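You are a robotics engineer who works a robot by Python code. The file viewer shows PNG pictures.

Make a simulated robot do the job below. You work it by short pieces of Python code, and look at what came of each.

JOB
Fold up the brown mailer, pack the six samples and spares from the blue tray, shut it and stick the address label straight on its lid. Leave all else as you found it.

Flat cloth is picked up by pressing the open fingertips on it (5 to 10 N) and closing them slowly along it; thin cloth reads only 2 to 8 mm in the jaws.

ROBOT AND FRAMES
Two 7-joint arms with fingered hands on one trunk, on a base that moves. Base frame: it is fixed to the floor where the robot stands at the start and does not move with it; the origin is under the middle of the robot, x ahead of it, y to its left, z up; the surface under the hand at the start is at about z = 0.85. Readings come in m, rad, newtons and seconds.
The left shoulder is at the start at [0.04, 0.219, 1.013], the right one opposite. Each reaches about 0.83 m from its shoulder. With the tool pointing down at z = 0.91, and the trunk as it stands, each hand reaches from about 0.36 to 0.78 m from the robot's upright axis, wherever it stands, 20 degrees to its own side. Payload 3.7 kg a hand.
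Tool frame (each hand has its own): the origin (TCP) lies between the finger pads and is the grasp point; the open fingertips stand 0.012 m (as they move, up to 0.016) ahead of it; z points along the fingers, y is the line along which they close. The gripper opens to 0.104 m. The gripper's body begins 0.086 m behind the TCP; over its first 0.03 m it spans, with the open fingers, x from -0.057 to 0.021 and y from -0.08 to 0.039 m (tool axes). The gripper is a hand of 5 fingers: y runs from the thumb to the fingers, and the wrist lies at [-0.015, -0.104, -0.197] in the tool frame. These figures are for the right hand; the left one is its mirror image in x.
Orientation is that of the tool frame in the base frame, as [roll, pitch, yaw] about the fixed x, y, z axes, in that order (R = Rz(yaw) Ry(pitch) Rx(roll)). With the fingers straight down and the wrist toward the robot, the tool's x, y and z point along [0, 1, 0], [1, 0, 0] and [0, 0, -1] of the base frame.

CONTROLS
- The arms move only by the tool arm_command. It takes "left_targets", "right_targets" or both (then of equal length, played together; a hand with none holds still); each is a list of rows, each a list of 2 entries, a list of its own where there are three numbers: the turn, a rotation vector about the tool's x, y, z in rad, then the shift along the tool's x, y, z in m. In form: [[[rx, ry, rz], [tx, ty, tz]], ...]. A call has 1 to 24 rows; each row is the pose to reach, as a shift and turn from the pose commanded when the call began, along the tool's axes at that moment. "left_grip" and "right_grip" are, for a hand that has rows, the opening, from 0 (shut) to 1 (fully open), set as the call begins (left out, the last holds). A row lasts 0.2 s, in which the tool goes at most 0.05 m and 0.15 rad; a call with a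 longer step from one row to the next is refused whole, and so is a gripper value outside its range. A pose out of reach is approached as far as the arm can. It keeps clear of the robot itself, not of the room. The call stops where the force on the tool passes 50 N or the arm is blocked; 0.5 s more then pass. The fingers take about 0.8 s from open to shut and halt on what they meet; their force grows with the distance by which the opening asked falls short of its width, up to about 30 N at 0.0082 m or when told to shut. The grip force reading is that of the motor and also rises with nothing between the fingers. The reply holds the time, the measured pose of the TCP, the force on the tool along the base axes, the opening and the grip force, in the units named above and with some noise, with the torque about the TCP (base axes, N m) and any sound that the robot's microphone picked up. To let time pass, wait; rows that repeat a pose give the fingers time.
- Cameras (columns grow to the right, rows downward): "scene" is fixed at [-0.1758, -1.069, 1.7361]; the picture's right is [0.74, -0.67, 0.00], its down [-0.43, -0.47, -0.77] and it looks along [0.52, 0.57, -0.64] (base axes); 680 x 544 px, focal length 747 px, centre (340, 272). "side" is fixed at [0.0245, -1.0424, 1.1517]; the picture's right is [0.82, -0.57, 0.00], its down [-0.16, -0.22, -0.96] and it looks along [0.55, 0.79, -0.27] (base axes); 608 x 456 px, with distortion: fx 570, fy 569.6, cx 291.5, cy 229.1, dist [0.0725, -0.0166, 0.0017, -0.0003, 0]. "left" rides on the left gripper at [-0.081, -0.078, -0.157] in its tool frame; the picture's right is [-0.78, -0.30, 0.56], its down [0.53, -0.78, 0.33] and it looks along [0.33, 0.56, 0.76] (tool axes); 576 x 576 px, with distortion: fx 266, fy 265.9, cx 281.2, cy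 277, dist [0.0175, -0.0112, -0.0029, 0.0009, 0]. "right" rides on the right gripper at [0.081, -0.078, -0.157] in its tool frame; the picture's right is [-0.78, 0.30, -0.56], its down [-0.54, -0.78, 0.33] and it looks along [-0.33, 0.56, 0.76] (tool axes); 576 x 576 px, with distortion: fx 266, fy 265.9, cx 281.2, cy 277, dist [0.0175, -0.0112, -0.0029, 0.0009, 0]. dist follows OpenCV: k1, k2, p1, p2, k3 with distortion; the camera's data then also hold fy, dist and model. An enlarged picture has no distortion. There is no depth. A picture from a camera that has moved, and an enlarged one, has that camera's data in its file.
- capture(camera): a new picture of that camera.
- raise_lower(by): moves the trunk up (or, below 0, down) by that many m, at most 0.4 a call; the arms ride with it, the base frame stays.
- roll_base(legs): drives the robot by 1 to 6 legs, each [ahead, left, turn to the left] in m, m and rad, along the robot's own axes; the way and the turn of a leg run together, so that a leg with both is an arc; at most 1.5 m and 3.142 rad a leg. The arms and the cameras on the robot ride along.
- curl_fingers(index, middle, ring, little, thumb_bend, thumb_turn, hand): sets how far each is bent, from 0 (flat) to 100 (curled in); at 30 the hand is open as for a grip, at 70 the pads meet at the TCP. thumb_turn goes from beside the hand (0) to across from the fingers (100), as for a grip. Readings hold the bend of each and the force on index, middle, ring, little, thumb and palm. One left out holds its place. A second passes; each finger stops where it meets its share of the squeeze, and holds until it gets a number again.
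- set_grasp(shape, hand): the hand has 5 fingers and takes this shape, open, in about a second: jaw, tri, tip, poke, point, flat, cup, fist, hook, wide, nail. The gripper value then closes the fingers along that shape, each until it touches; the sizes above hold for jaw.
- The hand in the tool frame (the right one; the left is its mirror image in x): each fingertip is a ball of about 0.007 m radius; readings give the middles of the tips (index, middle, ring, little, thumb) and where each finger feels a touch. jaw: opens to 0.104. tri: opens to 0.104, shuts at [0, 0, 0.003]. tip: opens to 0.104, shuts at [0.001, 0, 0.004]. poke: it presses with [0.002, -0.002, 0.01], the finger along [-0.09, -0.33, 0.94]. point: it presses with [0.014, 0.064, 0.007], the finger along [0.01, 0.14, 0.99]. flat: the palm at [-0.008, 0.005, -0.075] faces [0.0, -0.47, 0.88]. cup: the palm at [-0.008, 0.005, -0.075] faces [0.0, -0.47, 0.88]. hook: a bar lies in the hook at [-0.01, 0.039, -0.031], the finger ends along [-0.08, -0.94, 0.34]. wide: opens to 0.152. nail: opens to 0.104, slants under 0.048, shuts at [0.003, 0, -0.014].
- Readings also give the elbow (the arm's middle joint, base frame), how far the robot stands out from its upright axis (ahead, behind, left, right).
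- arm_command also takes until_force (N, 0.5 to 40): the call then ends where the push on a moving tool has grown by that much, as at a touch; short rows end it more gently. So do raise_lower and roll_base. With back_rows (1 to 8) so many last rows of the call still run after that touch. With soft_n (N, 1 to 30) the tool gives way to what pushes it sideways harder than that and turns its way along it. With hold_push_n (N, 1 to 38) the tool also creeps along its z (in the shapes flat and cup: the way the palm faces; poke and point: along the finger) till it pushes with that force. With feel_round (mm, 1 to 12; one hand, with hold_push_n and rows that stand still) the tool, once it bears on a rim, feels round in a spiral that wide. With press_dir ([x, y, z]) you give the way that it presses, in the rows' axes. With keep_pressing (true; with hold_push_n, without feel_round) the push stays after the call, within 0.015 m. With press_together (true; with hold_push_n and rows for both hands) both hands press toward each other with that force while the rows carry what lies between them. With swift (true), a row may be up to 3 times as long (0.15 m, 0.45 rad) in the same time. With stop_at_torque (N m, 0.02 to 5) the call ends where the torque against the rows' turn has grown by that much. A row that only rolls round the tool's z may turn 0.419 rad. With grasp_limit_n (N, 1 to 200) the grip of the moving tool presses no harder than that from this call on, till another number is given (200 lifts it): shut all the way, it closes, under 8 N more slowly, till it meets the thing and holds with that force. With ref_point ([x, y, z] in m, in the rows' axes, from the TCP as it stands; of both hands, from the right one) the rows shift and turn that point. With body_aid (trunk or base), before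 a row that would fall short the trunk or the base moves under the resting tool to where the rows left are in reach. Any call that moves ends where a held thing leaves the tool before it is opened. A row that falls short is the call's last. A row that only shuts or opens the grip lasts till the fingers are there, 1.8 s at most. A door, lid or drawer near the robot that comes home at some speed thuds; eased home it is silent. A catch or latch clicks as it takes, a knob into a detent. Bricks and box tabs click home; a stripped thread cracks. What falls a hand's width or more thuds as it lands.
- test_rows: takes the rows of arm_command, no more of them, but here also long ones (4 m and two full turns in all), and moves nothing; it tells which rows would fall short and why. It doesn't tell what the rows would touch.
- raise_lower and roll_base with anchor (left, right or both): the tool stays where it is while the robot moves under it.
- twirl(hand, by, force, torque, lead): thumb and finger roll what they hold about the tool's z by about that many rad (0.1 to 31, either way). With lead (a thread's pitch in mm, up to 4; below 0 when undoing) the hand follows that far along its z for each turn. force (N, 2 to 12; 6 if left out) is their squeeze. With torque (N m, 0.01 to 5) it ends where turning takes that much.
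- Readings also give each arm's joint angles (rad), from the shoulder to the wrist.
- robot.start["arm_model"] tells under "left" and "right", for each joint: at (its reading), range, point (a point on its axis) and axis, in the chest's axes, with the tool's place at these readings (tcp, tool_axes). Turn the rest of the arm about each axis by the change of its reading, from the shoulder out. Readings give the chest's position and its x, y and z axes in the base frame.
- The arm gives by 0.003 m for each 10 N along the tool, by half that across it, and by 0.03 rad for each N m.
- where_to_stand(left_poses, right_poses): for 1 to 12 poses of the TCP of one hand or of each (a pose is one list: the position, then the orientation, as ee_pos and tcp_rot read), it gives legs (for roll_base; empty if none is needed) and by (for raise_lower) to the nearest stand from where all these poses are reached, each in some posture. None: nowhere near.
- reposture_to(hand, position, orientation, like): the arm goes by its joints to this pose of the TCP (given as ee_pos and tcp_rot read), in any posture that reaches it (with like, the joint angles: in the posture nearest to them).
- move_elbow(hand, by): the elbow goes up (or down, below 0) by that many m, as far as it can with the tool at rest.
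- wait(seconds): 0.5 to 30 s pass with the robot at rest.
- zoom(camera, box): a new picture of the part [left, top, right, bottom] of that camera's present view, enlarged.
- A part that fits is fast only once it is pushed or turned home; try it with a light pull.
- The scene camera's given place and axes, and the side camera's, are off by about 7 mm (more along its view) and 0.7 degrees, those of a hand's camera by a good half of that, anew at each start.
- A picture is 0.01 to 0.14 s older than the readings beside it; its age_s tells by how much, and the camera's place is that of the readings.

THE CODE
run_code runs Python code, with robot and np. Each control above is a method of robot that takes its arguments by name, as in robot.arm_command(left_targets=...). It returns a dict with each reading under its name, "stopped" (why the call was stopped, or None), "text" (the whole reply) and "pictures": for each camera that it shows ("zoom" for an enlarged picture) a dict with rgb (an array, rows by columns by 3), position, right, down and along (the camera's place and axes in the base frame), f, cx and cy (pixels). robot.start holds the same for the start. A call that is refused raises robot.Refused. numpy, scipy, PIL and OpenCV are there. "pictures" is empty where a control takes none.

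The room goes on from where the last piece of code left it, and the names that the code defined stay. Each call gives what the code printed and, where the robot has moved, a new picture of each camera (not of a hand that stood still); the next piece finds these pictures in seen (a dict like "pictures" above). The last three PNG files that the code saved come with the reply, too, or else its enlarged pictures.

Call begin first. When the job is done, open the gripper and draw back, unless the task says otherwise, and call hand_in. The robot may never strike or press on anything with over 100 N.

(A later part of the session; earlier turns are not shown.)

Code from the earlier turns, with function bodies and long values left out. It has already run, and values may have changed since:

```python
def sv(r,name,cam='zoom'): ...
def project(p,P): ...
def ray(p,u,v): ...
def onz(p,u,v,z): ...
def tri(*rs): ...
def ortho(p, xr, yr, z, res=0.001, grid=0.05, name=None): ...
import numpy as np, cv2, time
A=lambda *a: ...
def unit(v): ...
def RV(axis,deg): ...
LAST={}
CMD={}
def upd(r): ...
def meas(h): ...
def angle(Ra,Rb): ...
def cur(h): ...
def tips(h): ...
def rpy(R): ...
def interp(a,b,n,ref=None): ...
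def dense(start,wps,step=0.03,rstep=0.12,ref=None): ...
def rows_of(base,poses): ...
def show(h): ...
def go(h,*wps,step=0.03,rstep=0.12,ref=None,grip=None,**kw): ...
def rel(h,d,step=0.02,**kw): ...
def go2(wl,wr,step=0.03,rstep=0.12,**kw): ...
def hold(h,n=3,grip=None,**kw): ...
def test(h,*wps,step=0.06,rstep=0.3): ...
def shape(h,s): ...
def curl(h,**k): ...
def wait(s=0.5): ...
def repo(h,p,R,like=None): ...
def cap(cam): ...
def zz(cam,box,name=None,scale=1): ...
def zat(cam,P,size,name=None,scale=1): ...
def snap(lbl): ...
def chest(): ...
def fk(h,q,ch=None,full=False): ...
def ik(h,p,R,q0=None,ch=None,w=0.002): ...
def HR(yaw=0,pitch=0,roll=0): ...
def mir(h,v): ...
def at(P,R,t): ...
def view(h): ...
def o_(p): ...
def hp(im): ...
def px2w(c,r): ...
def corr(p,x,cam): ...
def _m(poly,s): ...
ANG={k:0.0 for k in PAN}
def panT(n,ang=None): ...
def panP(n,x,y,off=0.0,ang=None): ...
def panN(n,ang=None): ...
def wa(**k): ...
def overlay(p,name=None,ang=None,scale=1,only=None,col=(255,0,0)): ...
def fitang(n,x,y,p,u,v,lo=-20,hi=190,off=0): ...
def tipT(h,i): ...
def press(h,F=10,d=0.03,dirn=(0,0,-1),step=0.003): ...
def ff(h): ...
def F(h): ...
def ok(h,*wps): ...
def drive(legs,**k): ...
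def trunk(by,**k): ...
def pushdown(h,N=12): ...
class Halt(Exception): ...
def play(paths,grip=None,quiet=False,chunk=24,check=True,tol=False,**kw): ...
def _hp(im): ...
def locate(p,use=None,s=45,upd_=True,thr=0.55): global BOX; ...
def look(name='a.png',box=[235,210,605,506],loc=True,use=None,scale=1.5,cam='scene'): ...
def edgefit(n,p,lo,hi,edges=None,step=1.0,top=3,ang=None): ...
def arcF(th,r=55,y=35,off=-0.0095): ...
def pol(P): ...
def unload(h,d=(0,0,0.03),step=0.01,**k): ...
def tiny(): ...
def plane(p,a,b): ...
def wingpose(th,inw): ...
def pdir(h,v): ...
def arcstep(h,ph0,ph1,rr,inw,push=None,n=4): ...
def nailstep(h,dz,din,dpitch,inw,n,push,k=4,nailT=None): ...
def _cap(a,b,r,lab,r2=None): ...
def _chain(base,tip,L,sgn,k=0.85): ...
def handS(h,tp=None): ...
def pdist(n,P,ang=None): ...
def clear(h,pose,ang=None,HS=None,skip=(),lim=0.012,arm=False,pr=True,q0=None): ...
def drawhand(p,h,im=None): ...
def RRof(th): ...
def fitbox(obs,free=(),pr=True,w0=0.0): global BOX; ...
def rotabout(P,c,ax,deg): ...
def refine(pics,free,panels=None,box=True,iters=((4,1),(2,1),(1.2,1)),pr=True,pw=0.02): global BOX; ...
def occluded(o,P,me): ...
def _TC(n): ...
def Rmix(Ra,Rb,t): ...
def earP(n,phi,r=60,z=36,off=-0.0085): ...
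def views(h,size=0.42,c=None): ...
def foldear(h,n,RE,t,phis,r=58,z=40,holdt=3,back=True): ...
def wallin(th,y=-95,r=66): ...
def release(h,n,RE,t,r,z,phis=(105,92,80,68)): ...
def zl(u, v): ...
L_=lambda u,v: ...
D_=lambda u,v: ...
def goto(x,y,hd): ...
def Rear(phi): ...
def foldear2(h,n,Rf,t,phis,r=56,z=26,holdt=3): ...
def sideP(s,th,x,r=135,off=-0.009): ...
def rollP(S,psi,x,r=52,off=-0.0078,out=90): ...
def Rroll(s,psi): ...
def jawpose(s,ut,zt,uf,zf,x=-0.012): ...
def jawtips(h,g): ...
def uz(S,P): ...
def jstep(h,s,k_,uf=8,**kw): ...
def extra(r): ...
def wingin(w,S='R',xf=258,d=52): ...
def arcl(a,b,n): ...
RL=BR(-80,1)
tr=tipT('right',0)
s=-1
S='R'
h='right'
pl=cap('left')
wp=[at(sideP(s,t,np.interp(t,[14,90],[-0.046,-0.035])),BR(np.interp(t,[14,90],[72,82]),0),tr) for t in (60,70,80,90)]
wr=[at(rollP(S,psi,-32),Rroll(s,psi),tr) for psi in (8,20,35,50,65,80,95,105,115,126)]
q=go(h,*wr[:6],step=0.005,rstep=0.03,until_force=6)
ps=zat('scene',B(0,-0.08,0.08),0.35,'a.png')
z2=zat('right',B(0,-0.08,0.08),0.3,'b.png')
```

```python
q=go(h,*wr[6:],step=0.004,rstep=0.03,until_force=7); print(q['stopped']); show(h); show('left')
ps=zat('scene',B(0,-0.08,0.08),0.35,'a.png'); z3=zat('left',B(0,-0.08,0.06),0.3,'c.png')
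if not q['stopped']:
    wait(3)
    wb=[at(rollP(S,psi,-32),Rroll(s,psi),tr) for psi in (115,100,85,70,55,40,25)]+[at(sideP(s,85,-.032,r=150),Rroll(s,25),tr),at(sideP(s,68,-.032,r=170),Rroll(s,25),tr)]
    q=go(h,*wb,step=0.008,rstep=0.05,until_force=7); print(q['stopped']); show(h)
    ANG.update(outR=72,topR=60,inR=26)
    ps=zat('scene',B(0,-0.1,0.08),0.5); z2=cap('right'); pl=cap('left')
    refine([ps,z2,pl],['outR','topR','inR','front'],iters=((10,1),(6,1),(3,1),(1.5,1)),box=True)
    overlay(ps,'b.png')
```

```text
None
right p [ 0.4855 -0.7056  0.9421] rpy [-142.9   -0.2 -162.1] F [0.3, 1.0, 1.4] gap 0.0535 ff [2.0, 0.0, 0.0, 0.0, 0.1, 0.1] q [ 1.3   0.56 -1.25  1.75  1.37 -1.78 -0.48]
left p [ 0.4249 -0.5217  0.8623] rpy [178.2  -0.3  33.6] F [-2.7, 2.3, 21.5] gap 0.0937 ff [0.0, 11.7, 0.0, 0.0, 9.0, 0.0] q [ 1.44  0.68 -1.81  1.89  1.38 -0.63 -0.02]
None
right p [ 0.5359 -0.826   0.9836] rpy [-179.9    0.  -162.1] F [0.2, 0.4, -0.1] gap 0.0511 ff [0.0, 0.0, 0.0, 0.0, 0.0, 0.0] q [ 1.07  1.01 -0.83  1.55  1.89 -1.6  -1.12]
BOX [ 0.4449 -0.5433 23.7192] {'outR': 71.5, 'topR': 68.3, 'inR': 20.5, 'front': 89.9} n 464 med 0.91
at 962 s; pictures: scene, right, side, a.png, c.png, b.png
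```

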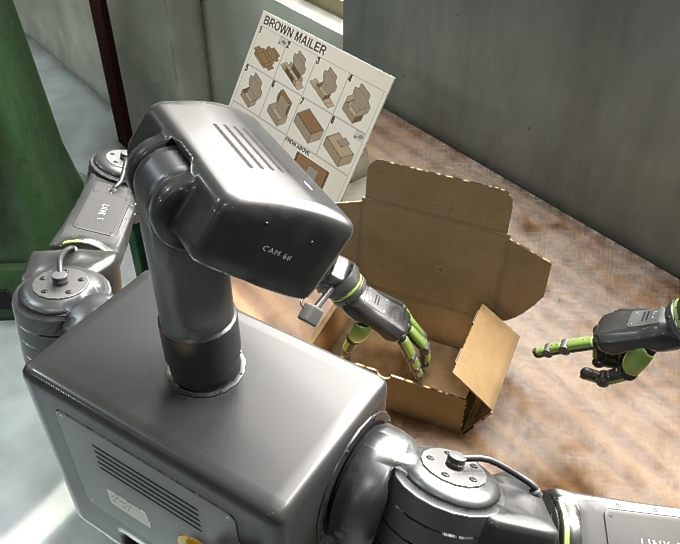

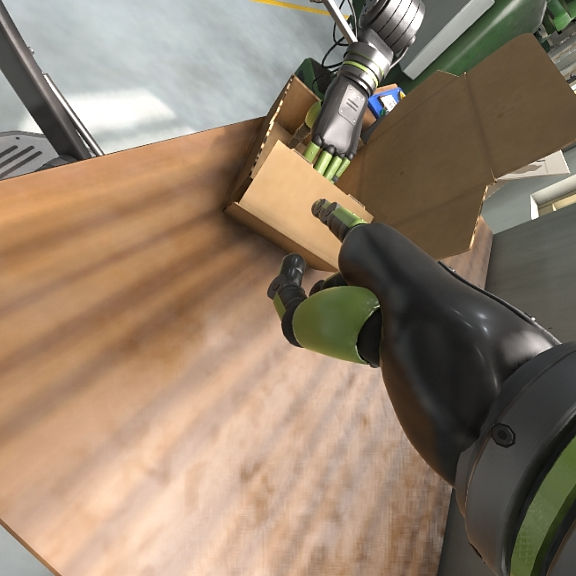

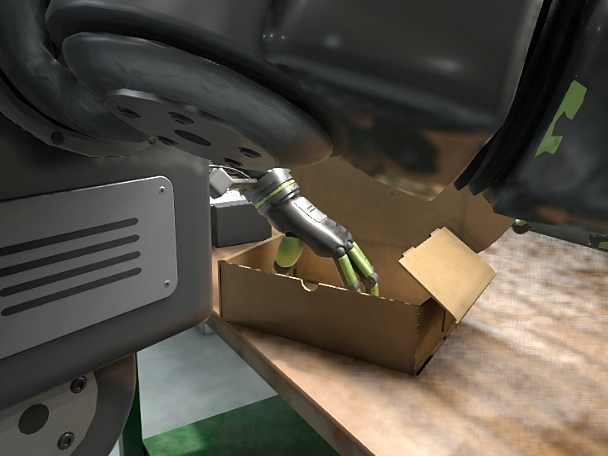

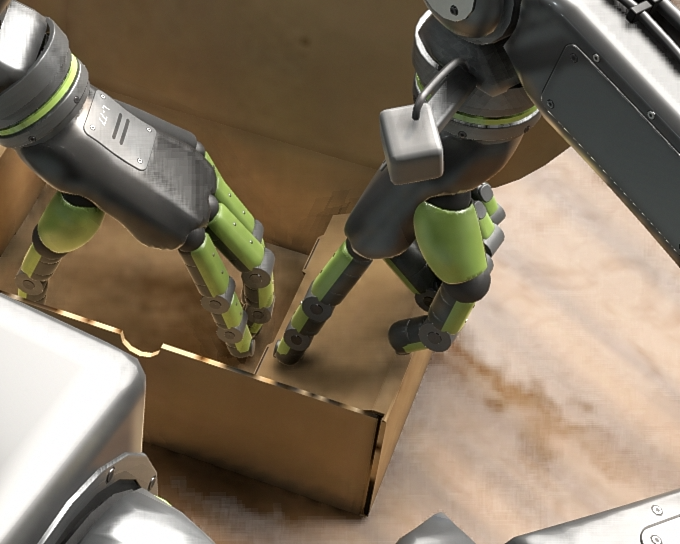

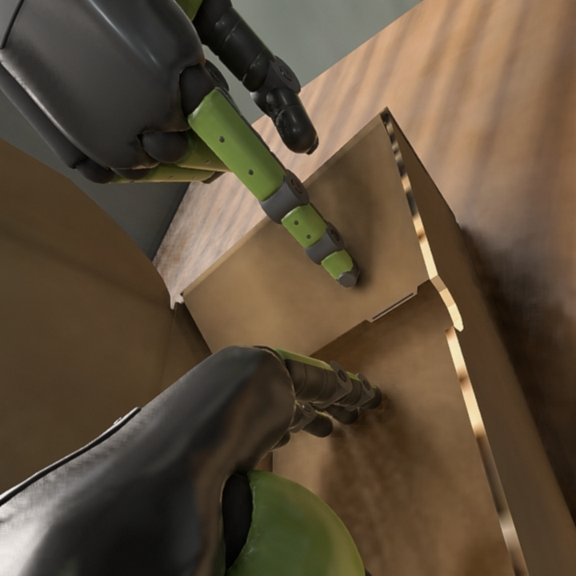

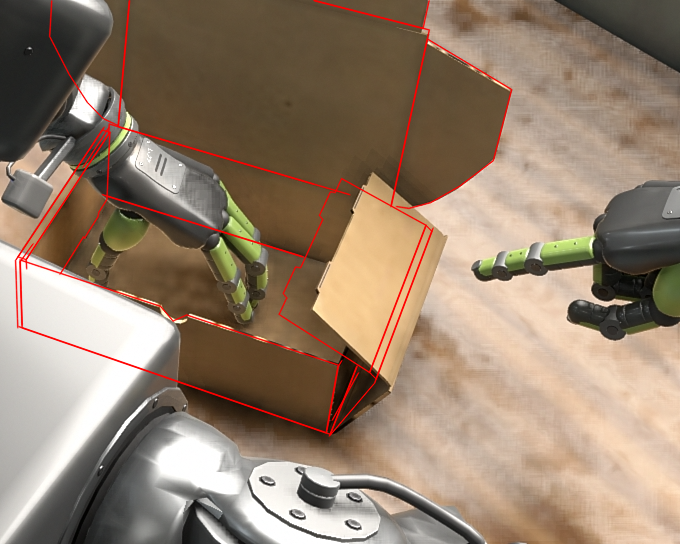

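```python
BOX=[0.4451,-0.5433,23.955]
ANG.update(outR=61,topR=55,inR=25)
refine([ps,z2,pl],['outR','topR','inR'],iters=((8,1),(5,1),(3,1),(1.5,1)),box=False)
overlay(ps,'b.png')
print('top crease',uz(S,panP('topR',0,-204)),'tip',uz(S,panP('inR',0,-282)))
for k in [(-70,45,0,135),(-62,50,8,130),(-50,40,15,128),(-42,42,28,122)]:
    pose,g=jawpose(s,*k); print(k,round(g,2),end=' '); clear(h,pose,HS=handS(h,jawtips(h,g)),arm=True,lim=0.015)
```

```text
BOX [ 0.4451 -0.5433 23.955 ] {'outR': 61.2, 'topR': 28.2, 'inR': 58.2} n 578 med 0.85
top crease [[-36.0, 71.0]] tip [[27.0, 114.0]]
(-70, 45, 0, 135) 0.96 [] ikerr 0.0000 q [ 0.65  0.67 -0.55  1.23  2.38 -1.54 -1.54]
(-62, 50, 8, 130) 0.89 [(14, 'inR', 'middle_tip')] ikerr 0.0000 q [ 0.66  0.68 -0.58  1.28  2.35 -1.49 -1.51]
(-50, 40, 15, 128) 0.92 [(9, 'inR', 'middle_tip')] ikerr 0.0000 q [ 0.63  0.64 -0.55  1.24  2.38 -1.51 -1.55]
(-42, 42, 28, 122) 0.89 [(1, 'inR', 'middle_tip'), (9, 'outR', 'thumb_tip')] ikerr 0.0000 q [ 0.64  0.66 -0.59  1.31  2.33 -1.45 -1.51]
at 962 s; pictures: b.png
```

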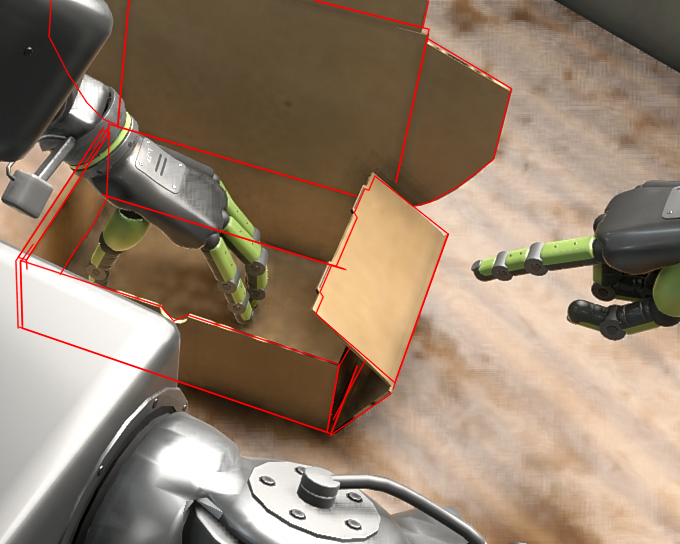

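```python
pose,g=jawpose(s,-95,55,-25,143)
clear(h,pose,HS=handS(h,jawtips(h,g)),arm=True,lim=0.03)
rel(h,B(0,-0.03,0.01)-B(0,0,0),step=0.015)
shape(h,'jaw')
go(h,pose,step=0.015,rstep=0.08,grip=g,grasp_limit_n=200)
for k in [(-70,45,0,135),(-45,40,12,126),(-25,40,30,123),(-16,39,44,117),(-9.5,38,58,108)]:
    q=jstep(h,s,k)
    if q['stopped']: break
ps=zat('scene',B(0,-0.08,0.08),0.35,'a.png'); z3=zat('left',B(0,-0.08,0.06),0.3,'c.png')
```

```text
[] ikerr 0.0000 q [ 0.68  0.7  -0.54  1.18  2.4  -1.59 -1.54]
(-70, 45, 0, 135) 0.96 F [-0.5  0.   0.2] ff [0.1, 0.0, 0.1, 0.1, 0.1, 0.1] tips [[-74.0, 45.0], [-1.0, 134.0]]  
(-45, 40, 12, 126) 0.86 F [0.  0.1 0. ] ff [0.0, 0.0, 0.1, 0.0, 0.0, 0.0] tips [[-45.0, 43.0], [12.0, 127.0]]  
(-25, 40, 30, 123) 0.82 F [ 0.  -0.3 -0.4] ff [0.0, 0.0, 0.0, 0.0, 0.2, 0.1] tips [[-28.0, 39.0], [28.0, 122.0]]  
(-16, 39, 44, 117) 0.81 F [ 0.4  0.7 -0.6] ff [0.0, 0.1, 0.0, 0.1, 0.6, 0.0] tips [[-18.0, 39.0], [43.0, 117.0]]  
(-9.5, 38, 58, 108) 0.8 F [ 0.1 -0.9  0.7] ff [0.0, 0.1, 0.0, 0.0, 1.1, 0.0] tips [[-12.0, 37.0], [58.0, 107.0]]
at 980 s; pictures: scene, right, side, a.png, c.png
```

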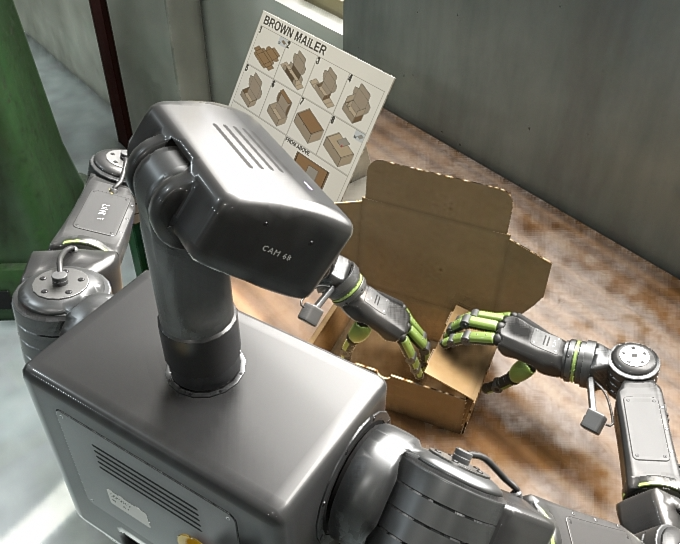

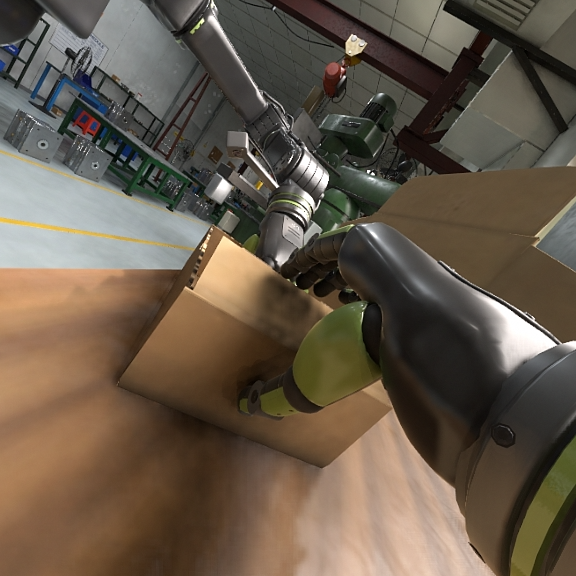

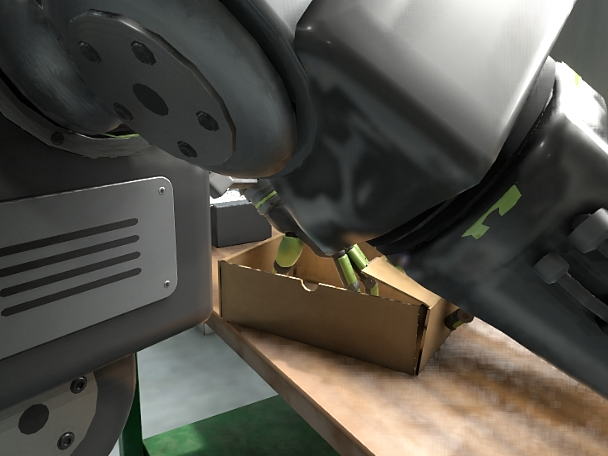

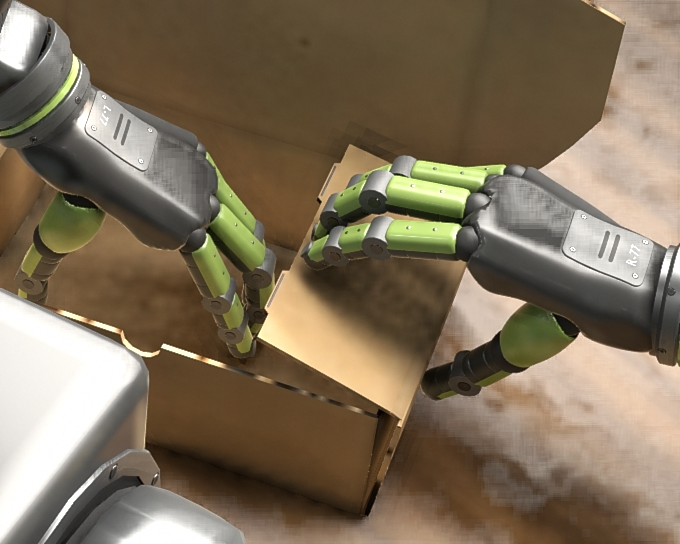

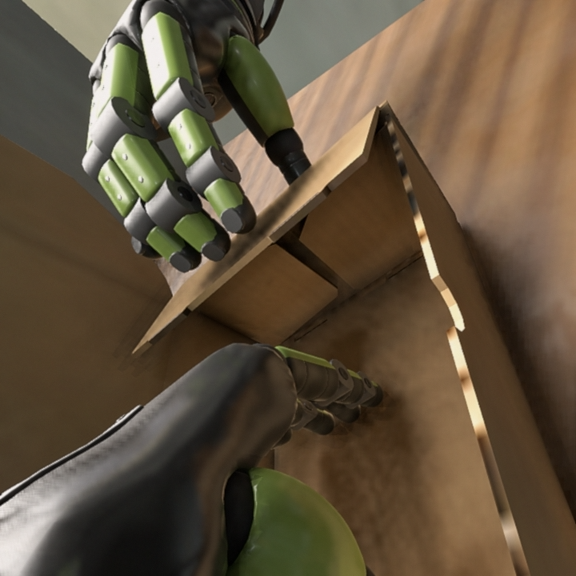

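```python
for k in [(-8,36,60,88),(-8,36,61,72),(-7.5,36,59,60),(-7,36,53,48),(-7,36,46,40)]:
    q=jstep(h,s,k)
    if q['stopped']: break
show('left')
ps=zat('scene',B(0,-0.08,0.08),0.35,'a.png'); z3=zat('left',B(0,-0.08,0.04),0.25,'c.png')
```

```text
(-8, 36, 60, 88) 0.69 F [ 0.8 -0.9 -0.1] ff [0.5, 0.1, 0.1, 0.0, 1.7, 0.0] tips [[-9.0, 37.0], [56.0, 85.0]]  
(-8, 36, 61, 72) 0.61 F [ 0.6 -1.6  1.3] ff [0.3, 0.2, 0.5, 0.1, 1.1, 0.1] tips [[-7.0, 37.0], [62.0, 73.0]]  
(-7.5, 36, 59, 60) 0.55 F [ 2.2 -1.2  2.2] ff [0.4, 0.1, 0.6, 0.0, 2.2, 0.1] tips [[-8.0, 36.0], [58.0, 59.0]]  
(-7, 36, 53, 48) 0.45 F [ 1.7 -1.8  1.7] ff [0.7, 0.1, 0.8, 0.1, 2.6, 0.1] tips [[-9.0, 38.0], [53.0, 48.0]]  
(-7, 36, 46, 40) 0.38 F [ 0.8 -0.4  3.5] ff [1.0, 0.1, 0.5, 0.0, 1.7, 0.0] tips [[-8.0, 37.0], [46.0, 40.0]]  
left p [ 0.4252 -0.5219  0.8623] rpy [178.2  -0.6  33.6] F [-0.3, 0.7, 19.9] gap 0.0924 ff [0.0, 11.4, 0.0, 0.0, 9.0, 0.0] q [ 1.44  0.68 -1.81  1.88  1.38 -0.62 -0.02]
at 992 s; pictures: scene, right, side, a.png, c.png
```

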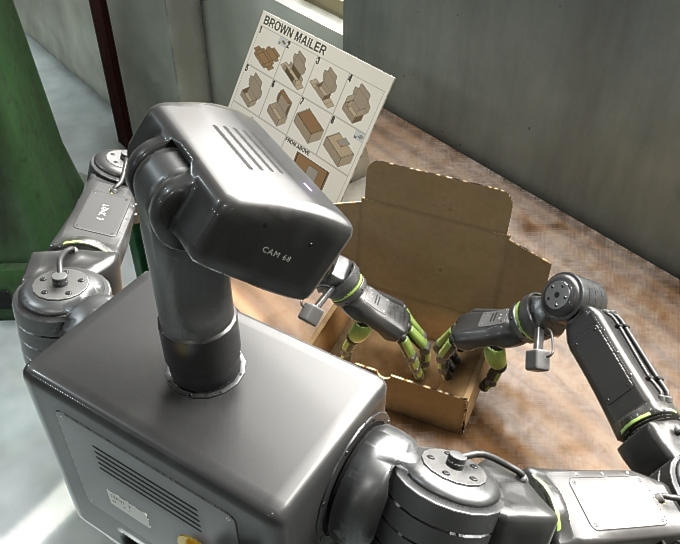

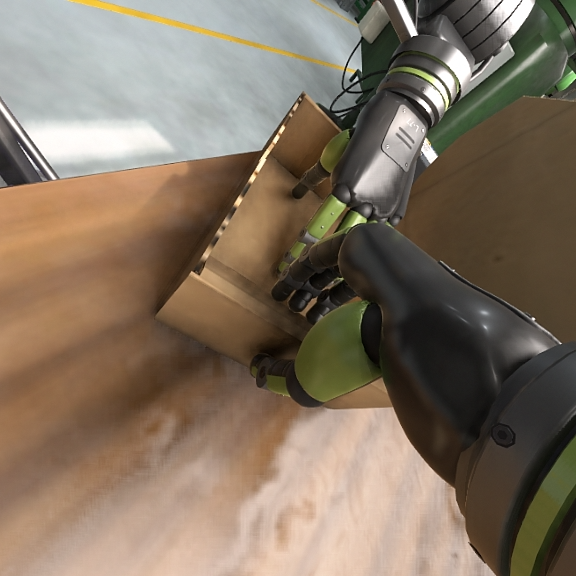

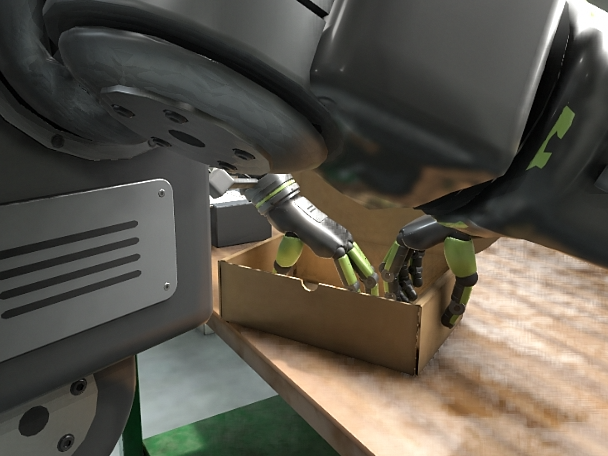

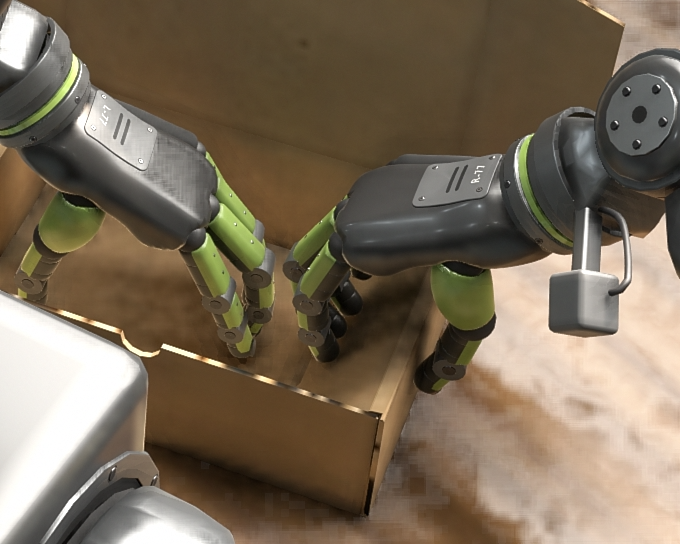

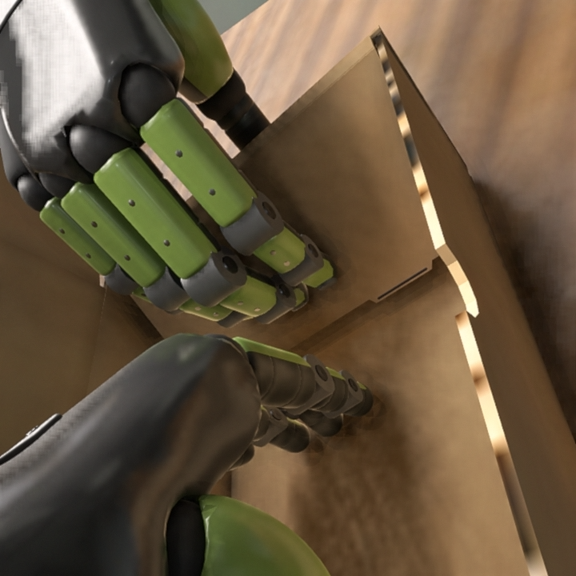

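```python
for k in [(-7.5,35,38,35),(-8,34,30,32),(-8,33,23,30),(-8.5,33,19,30),(-8.5,33,15,30)]:
    q=jstep(h,s,k,uf=12)
    if q['stopped']: break
if not q['stopped']:
    q=hold(h,4,grip=0,grasp_limit_n=22,tol=True); print(F(h),ff(h),uz(S,tips(h)[[4,1]]),extra(q))
show('left')
ps=zat('scene',B(0,-0.08,0.08),0.35,'a.png'); z3=zat('left',B(0,-0.11,0.02),0.22,'c.png')
```

```text
(-7.5, 35, 38, 35) 0.3 F [ 1.1 -2.7  3. ] ff [0.6, 0.0, 0.9, 0.1, 2.9, 0.0] tips [[-7.0, 36.0], [38.0, 36.0]]  
(-8, 34, 30, 32) 0.23 F [-0.2 -0.4  3.2] ff [1.0, 0.1, 0.9, 0.0, 2.1, 0.1] tips [[-8.0, 36.0], [30.0, 34.0]]  
(-8, 33, 23, 30) 0.16 F [-0.2  0.9  5.1] ff [8.8, 2.6, 1.6, 0.0, 11.6, 0.0] tips [[-7.0, 36.0], [26.0, 32.0]]  
(-8.5, 33, 19, 30) 0.13 F [-0.1  6.8  7.9] ff [16.1, 6.2, 3.4, 0.1, 17.6, 0.0] tips [[-7.0, 37.0], [26.0, 31.0]]  
(-8.5, 33, 15, 30) 0.09 F [-1.6  9.1 10. ] ff [19.2, 7.5, 3.0, 0.1, 19.6, 0.1] tips [[-6.0, 36.0], [22.0, 32.0]]  
[-0.7  9.8 10.2] [15.9, 6.8, 3.2, 0.0, 15.3, 0.0] [[-7.0, 37.0], [21.0, 32.0]] 
left p [ 0.425  -0.522   0.8624] rpy [178.5  -0.4  33.5] F [0.3, -0.3, 20.0] gap 0.092 ff [0.1, 9.1, 0.0, 0.1, 11.1, 0.0] q [ 1.44  0.68 -1.81  1.88  1.38 -0.63 -0.02]
at 1003 s; pictures: scene, right, side, a.png, c.png
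```

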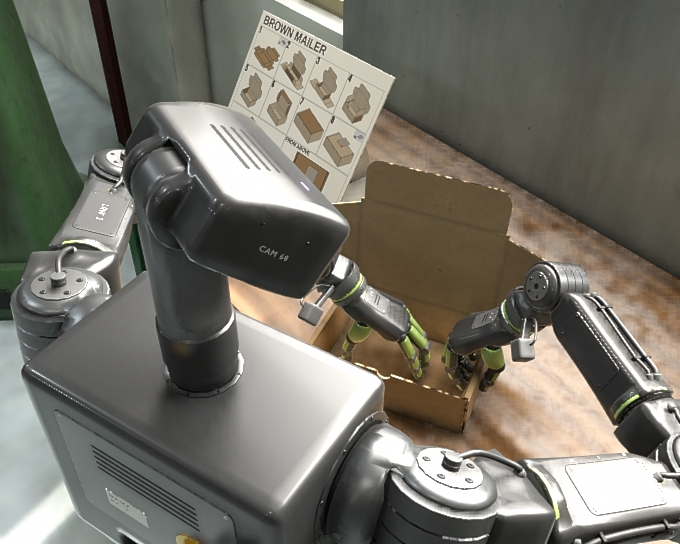

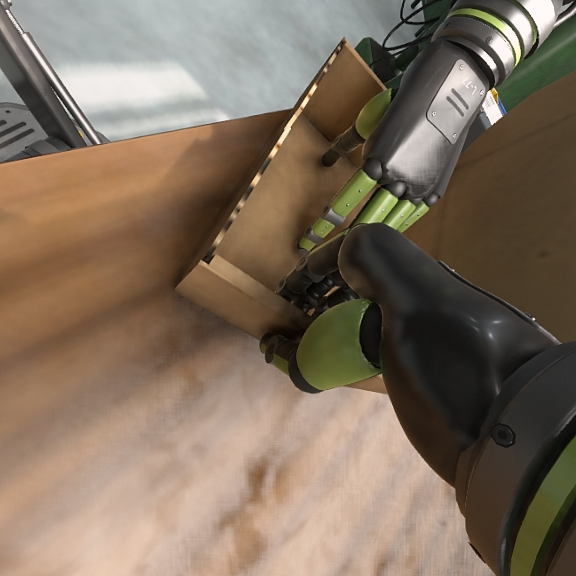

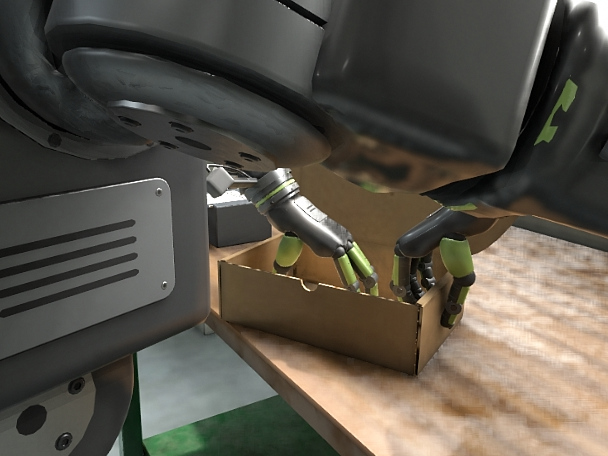

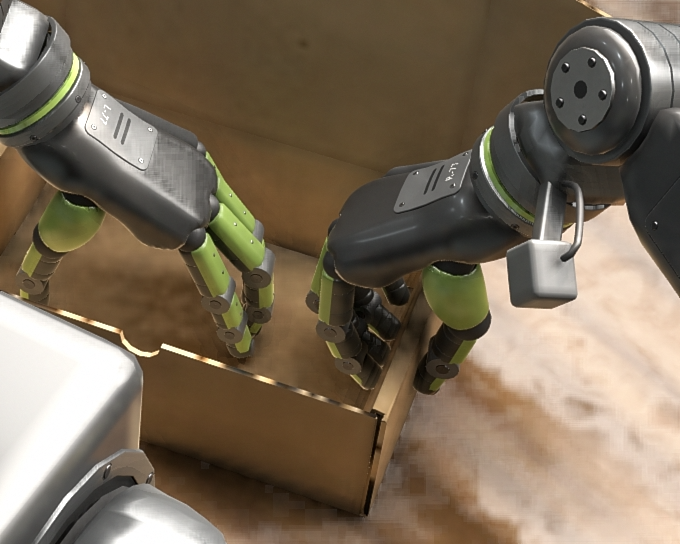

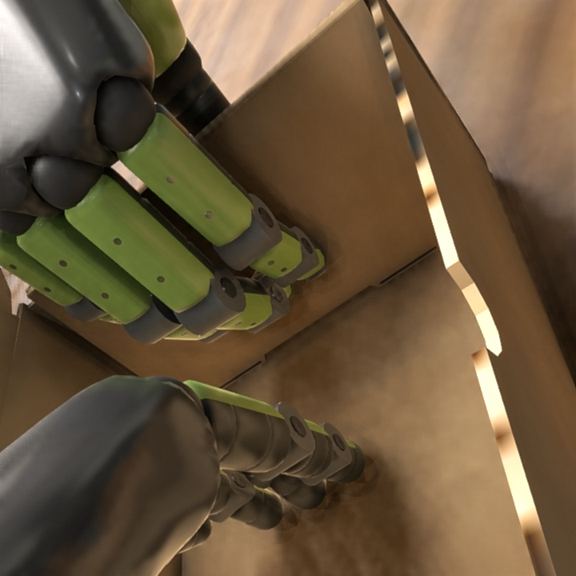

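```python
p,R=meas(h); CMD.pop(h,None)
q=go(h,(p+A(0,0,0.002),R),step=0.001,tol=True,quiet=True); wait(0.5); print(F(h),ff(h),uz(S,tips(h)[[4,1]]),extra(q))
q=hold(h,4,grip=0,grasp_limit_n=28,tol=True,quiet=True); print(F(h),ff(h),uz(S,tips(h)[[4,1]]),extra(q))
q=wait(1); print(F(h),ff(h),uz(S,tips(h)[[4,1]]),extra(q))
z3=zat('left',B(0,-0.11,0.02),0.22,'c.png')
```

```text
[-0.8  9.2  6.3] [14.8, 5.7, 2.7, 0.1, 13.3, 0.0] [[-7.0, 38.0], [20.0, 33.0]] 
[-2.1  2.7  5.3] [14.1, 5.7, 0.8, 0.0, 17.7, 0.0] [[-7.0, 35.0], [12.0, 31.0]] 
[-3.5  2.   5.6] [16.1, 5.8, 1.7, 0.0, 19.6, 0.0] [[-7.0, 35.0], [13.0, 31.0]]
at 1009 s; pictures: scene, right, side, c.png
```

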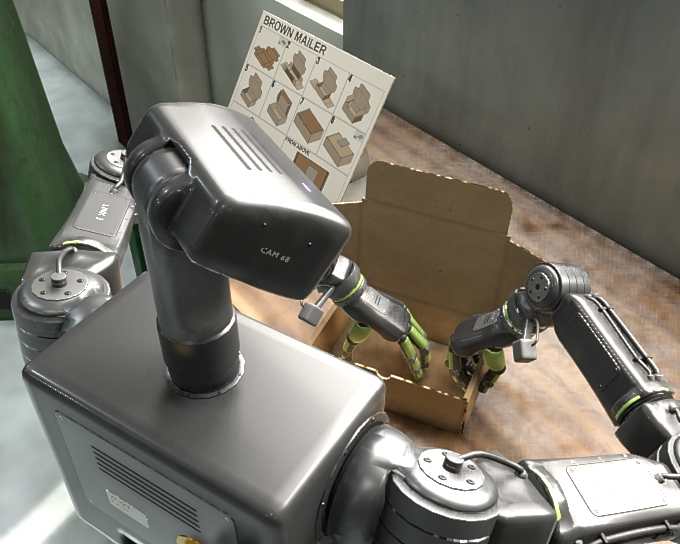

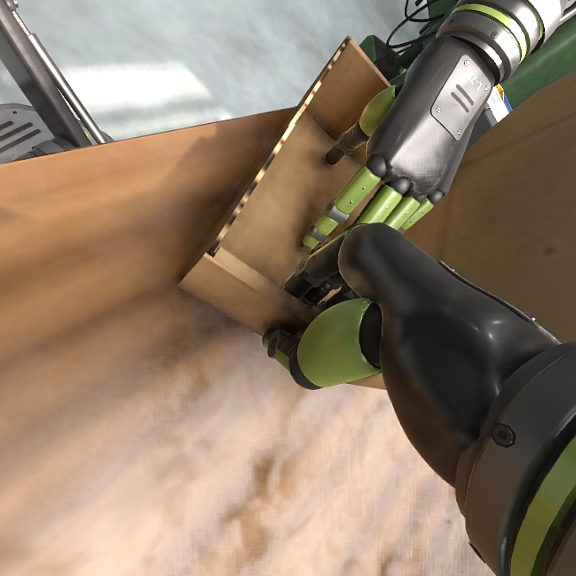

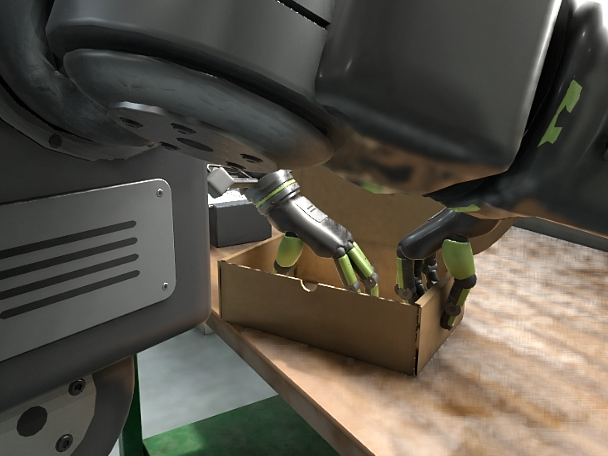

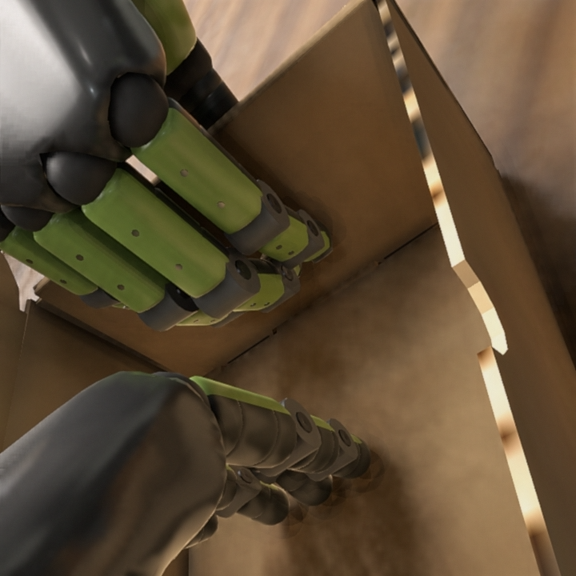

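```python
print(LAST.get('heard')); print(q['text'][:1500])
z3=zat('left',B(-0.043,-0.119,0.003),0.07,'a.png'); z3=zat('left',B(0.043,-0.119,0.003),0.07,'b.png'); z=zat('side',B(-0.05,-0.125,0.03),0.16,'c.png')
```

```text
click, click
t: 1008.8
left_ee_pos: [0.424, -0.5236, 0.8624]
left_tcp_rot: [3.114, -0.009, 0.585]
left_ft_force: [-0.3, -1.6, 18.9]
left_mean force: [0.43, -0.83, 19.0]
left_still pressing with: 20
left_wrist_torque: [0.08, 0.0, -0.05]
left_finger_gap: 0.0914
left_gripper_force: 0.1
left_shape: jaw
left_bend: [31.0, 30.0, 30.0, 32.0, 38.0, 97.0]
left_finger forces: [0.0, 9.2, 0.1, 0.0, 9.9, 0.0]
left_fingertips: [[-0.0057, 0.0585, 0.0031], [0.0119, 0.059, 0.0036], [0.0267, 0.0611, -0.0007], [0.0428, 0.0558, -0.0182], [-0.002, -0.0582, 0.0003]]
left_touch: [-, [0.0081, 0.0614, 0.0107], -, -, [-0.0037, -0.0639, 0.0079]]
left_joint angles: [1.445, 0.677, -1.808, 1.881, 1.382, -0.63, -0.024]
left_elbow: [0.2026, -0.204, 1.1396]
right_ee_pos: [0.4835, -0.661, 0.8848]
right_tcp_rot: [-3.004, -0.008, -2.721]
right_ft_force: [-3.5, 2.0, 5.6]
right_mean force: [-3.62, 2.48, 5.5]
right_wrist_torque: [0.04, 0.05, 0.05]
right_finger_gap: 0.0114
right_gripper_force: 27.9
right_shape: jaw
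right_bend: [70.0, 69.0, 69.0, 70.0, 66.0, 100.0]
right_finger forces: [16.1, 5.8, 1.7, 0.0, 19.6, 0.0]
right_fingertips: [[0.005, 0.0098, 0.0024], [-0.0094, 0.0112, 0.0022], [-0.0282, 0.012, -0.0014], [-0.0419, 0.0103, -0.0119], [-0.0006, -0.0089, 0.0009]]
right_touch: [[0.0043, 0.006, 0.0027], [-0.0103, 0.0059, 0.0035], [-0.0276, 0.0049, 0.0004], -, [-0.0009, -0.004, 0.0004]]
right_joint angles: [1.117, 0.675, -1.187, 1.655, 1.611, -1.342, -0.846]
right_elbow: [0.3952, -0.9822, 1.067]
trunk travel left (down, up): [
at 1012 s; pictures: a.png, b.png, c.png
```

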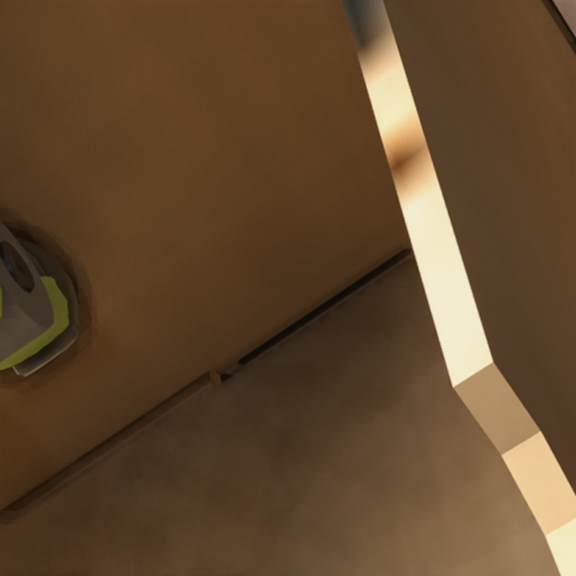

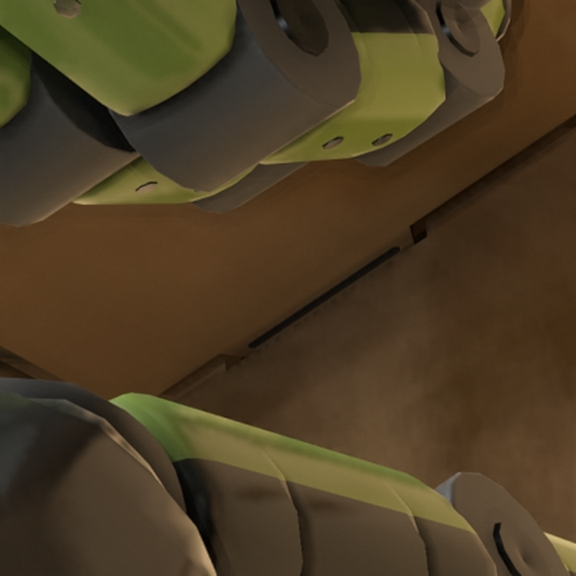

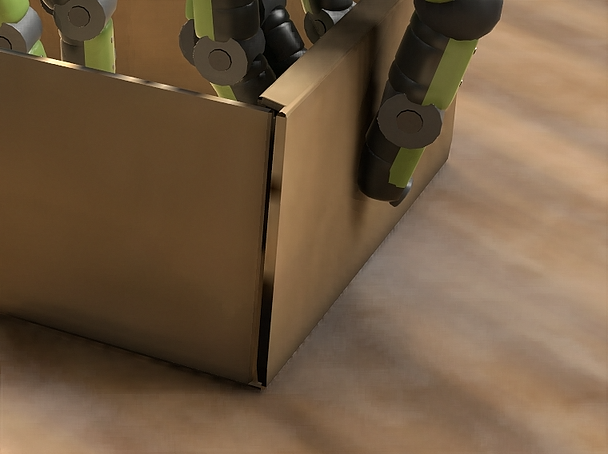

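```python
HEARD=[]
def upd(r):
    for k,v in r.items():
        if k!='pictures': LAST[k]=v
    if r.get('heard'): HEARD.append((r.get('t'),r['heard'])); print('  ** heard',r.get('t'),r['heard'])
    return r
LAST.pop('heard',None)
q=hold(h,5,grip=0,grasp_limit_n=200,tol=True,quiet=True); print(F(h),ff(h),uz(S,tips(h)[[4,1]]),LAST['right_finger_gap'])
wait(1); print(F(h),ff(h),uz(S,tips(h)[[4,1]]),LAST['right_finger_gap'])
for g in (0.12,0.16,0.22,0.3):
    q=hold(h,3,grip=g,tol=True,quiet=True); print(g,F(h),ff(h),uz(S,tips(h)[[4,1]]),LAST['right_finger_gap'])
z3=zat('left',B(0,-0.11,0.02),0.22,'c.png'); z3=zat('left',B(0.043,-0.119,0.003),0.07,'b.png')
```

```text
[-3.7  3.5  5.8] [15.3, 7.1, 3.3, 0.0, 21.6, 0.0] [[-6.0, 34.0], [12.0, 31.0]] 0.0101
[-2.3  3.6  5.7] [15.5, 7.2, 3.4, 0.0, 21.7, 0.0] [[-6.0, 34.0], [12.0, 31.0]] 0.0101
  ** heard 1018.2 click, click
0.12 [-0.5  0.4  1. ] [1.2, 0.6, 0.4, 0.1, 0.9, 0.0] [[-9.0, 35.0], [15.0, 33.0]] 0.0154
0.16 [0.  0.6 0.5] [0.2, 0.2, 0.1, 0.0, 0.0, 0.0] [[-10.0, 35.0], [16.0, 32.0]] 0.0164
0.22 [ 0.2  0.  -0.2] [0.0, 0.1, 0.0, 0.0, 0.1, 0.0] [[-17.0, 36.0], [19.0, 29.0]] 0.023
0.3 [ 0.1  0.1 -0.1] [0.0, 0.0, 0.0, 0.0, 0.0, 0.0] [[-22.0, 36.0], [24.0, 29.0]] 0.0313
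at 1022 s; pictures: scene, right, side, c.png, b.png
```

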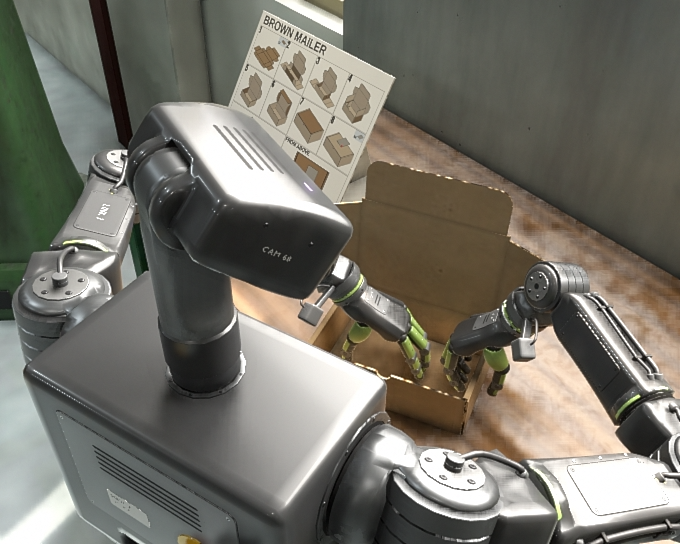

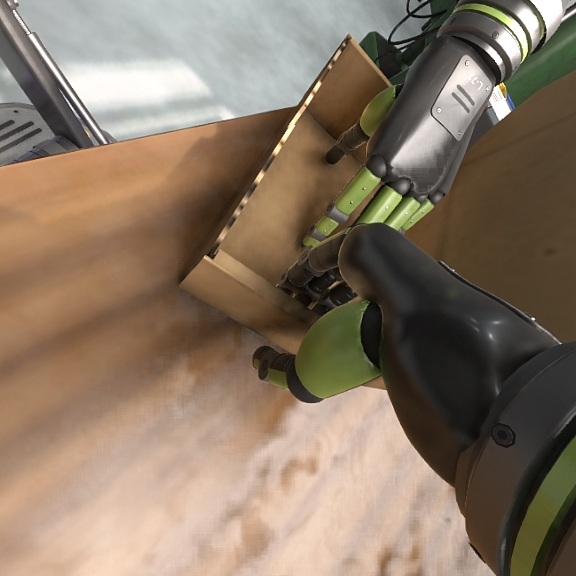

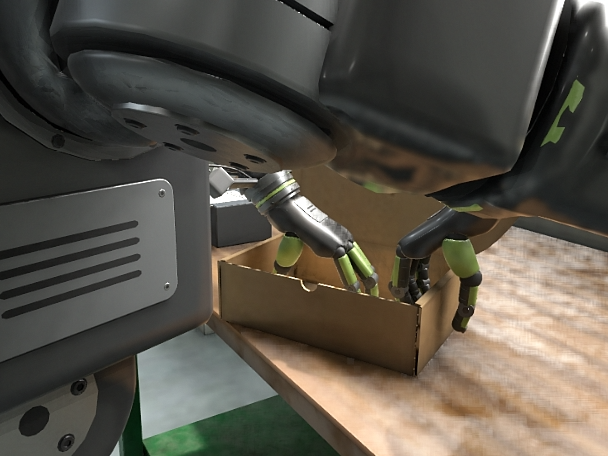

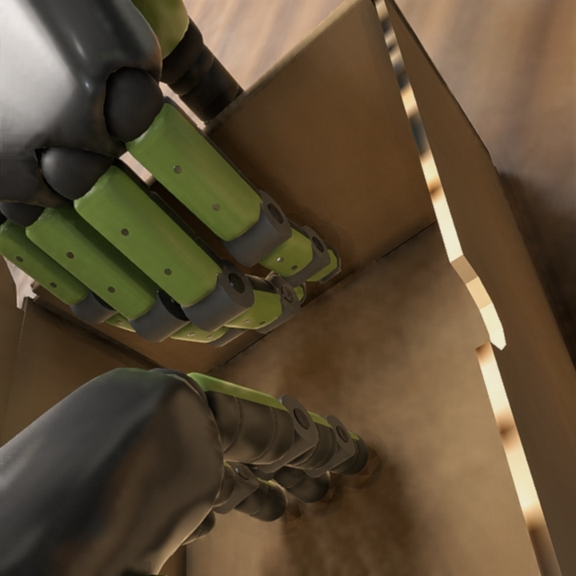

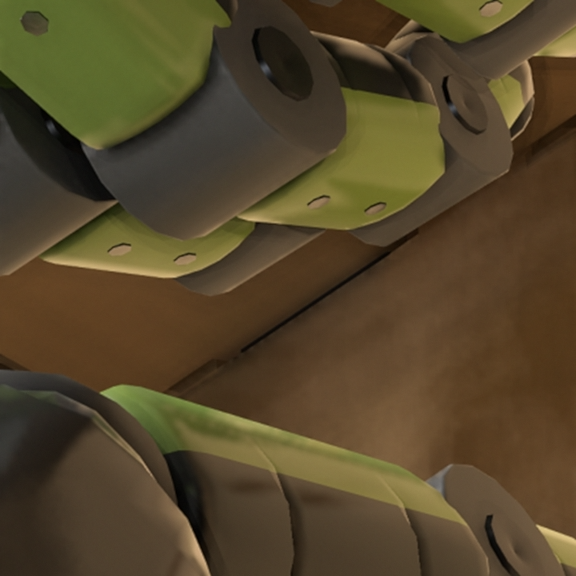

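```python
ANG.update(outR=90,topR=90,inR=90,feR=90,beR=90,front=90,back=88)
unload('left',(0,0,0.02)); 
go('left',(B(-0.012,0.02,0.11),RL),step=0.015,until_force=5)
ps=zat('scene',B(0,0,0.08),0.6); pl=cap('left'); pr_=cap('right'); pd=zat('side',B(0,0,0.06),0.5)
refine([ps,pl,pr_,pd],['front','back','lid','wingL','wingR','tuck'],iters=((4,1),(2.5,1),(1.5,1)))
overlay(ps,'a.png'); overlay(pl,'b.png')
for zz_ in (110,80,45):
    pose,g=jawpose(1,-22,zz_,29,zz_); print(g,end=' '); clear('left',pose,HS=handS('left',jawtips('left',g)),arm=True,lim=0.02)
```

```text
BOX [ 0.445  -0.5441 23.6723] {'front': 88.9, 'back': 87.4, 'lid': -3.8, 'wingL': -0.8, 'wingR': 0.5, 'tuck': 6.3} n 812 med 0.79
0.3557692307692305 [] ikerr 0.0000 q [ 1.55  0.97 -1.61  1.97  1.84 -0.94 -0.53]
0.3557692307692305 [(14, 'inL', 'middle_tip'), (14, 'outL', 'thumb_tip'), (15, 'topL', 'thumb_tip')] ikerr 0.0000 q [ 1.5   0.96 -1.65  1.96  1.8  -0.88 -0.55]
0.3557692307692305 [(13, 'outL', 'thumb_tip'), (14, 'inL', 'index_tip'), (16, 'feL', 'thumb_tip'), (18, 'beL', 'ring_tip')] ikerr 0.0000 q [ 1.44  0.94 -1.69  1.94  1.76 -0.82 -0.58]
at 1030 s; pictures: scene, left, side, a.png, b.png
```

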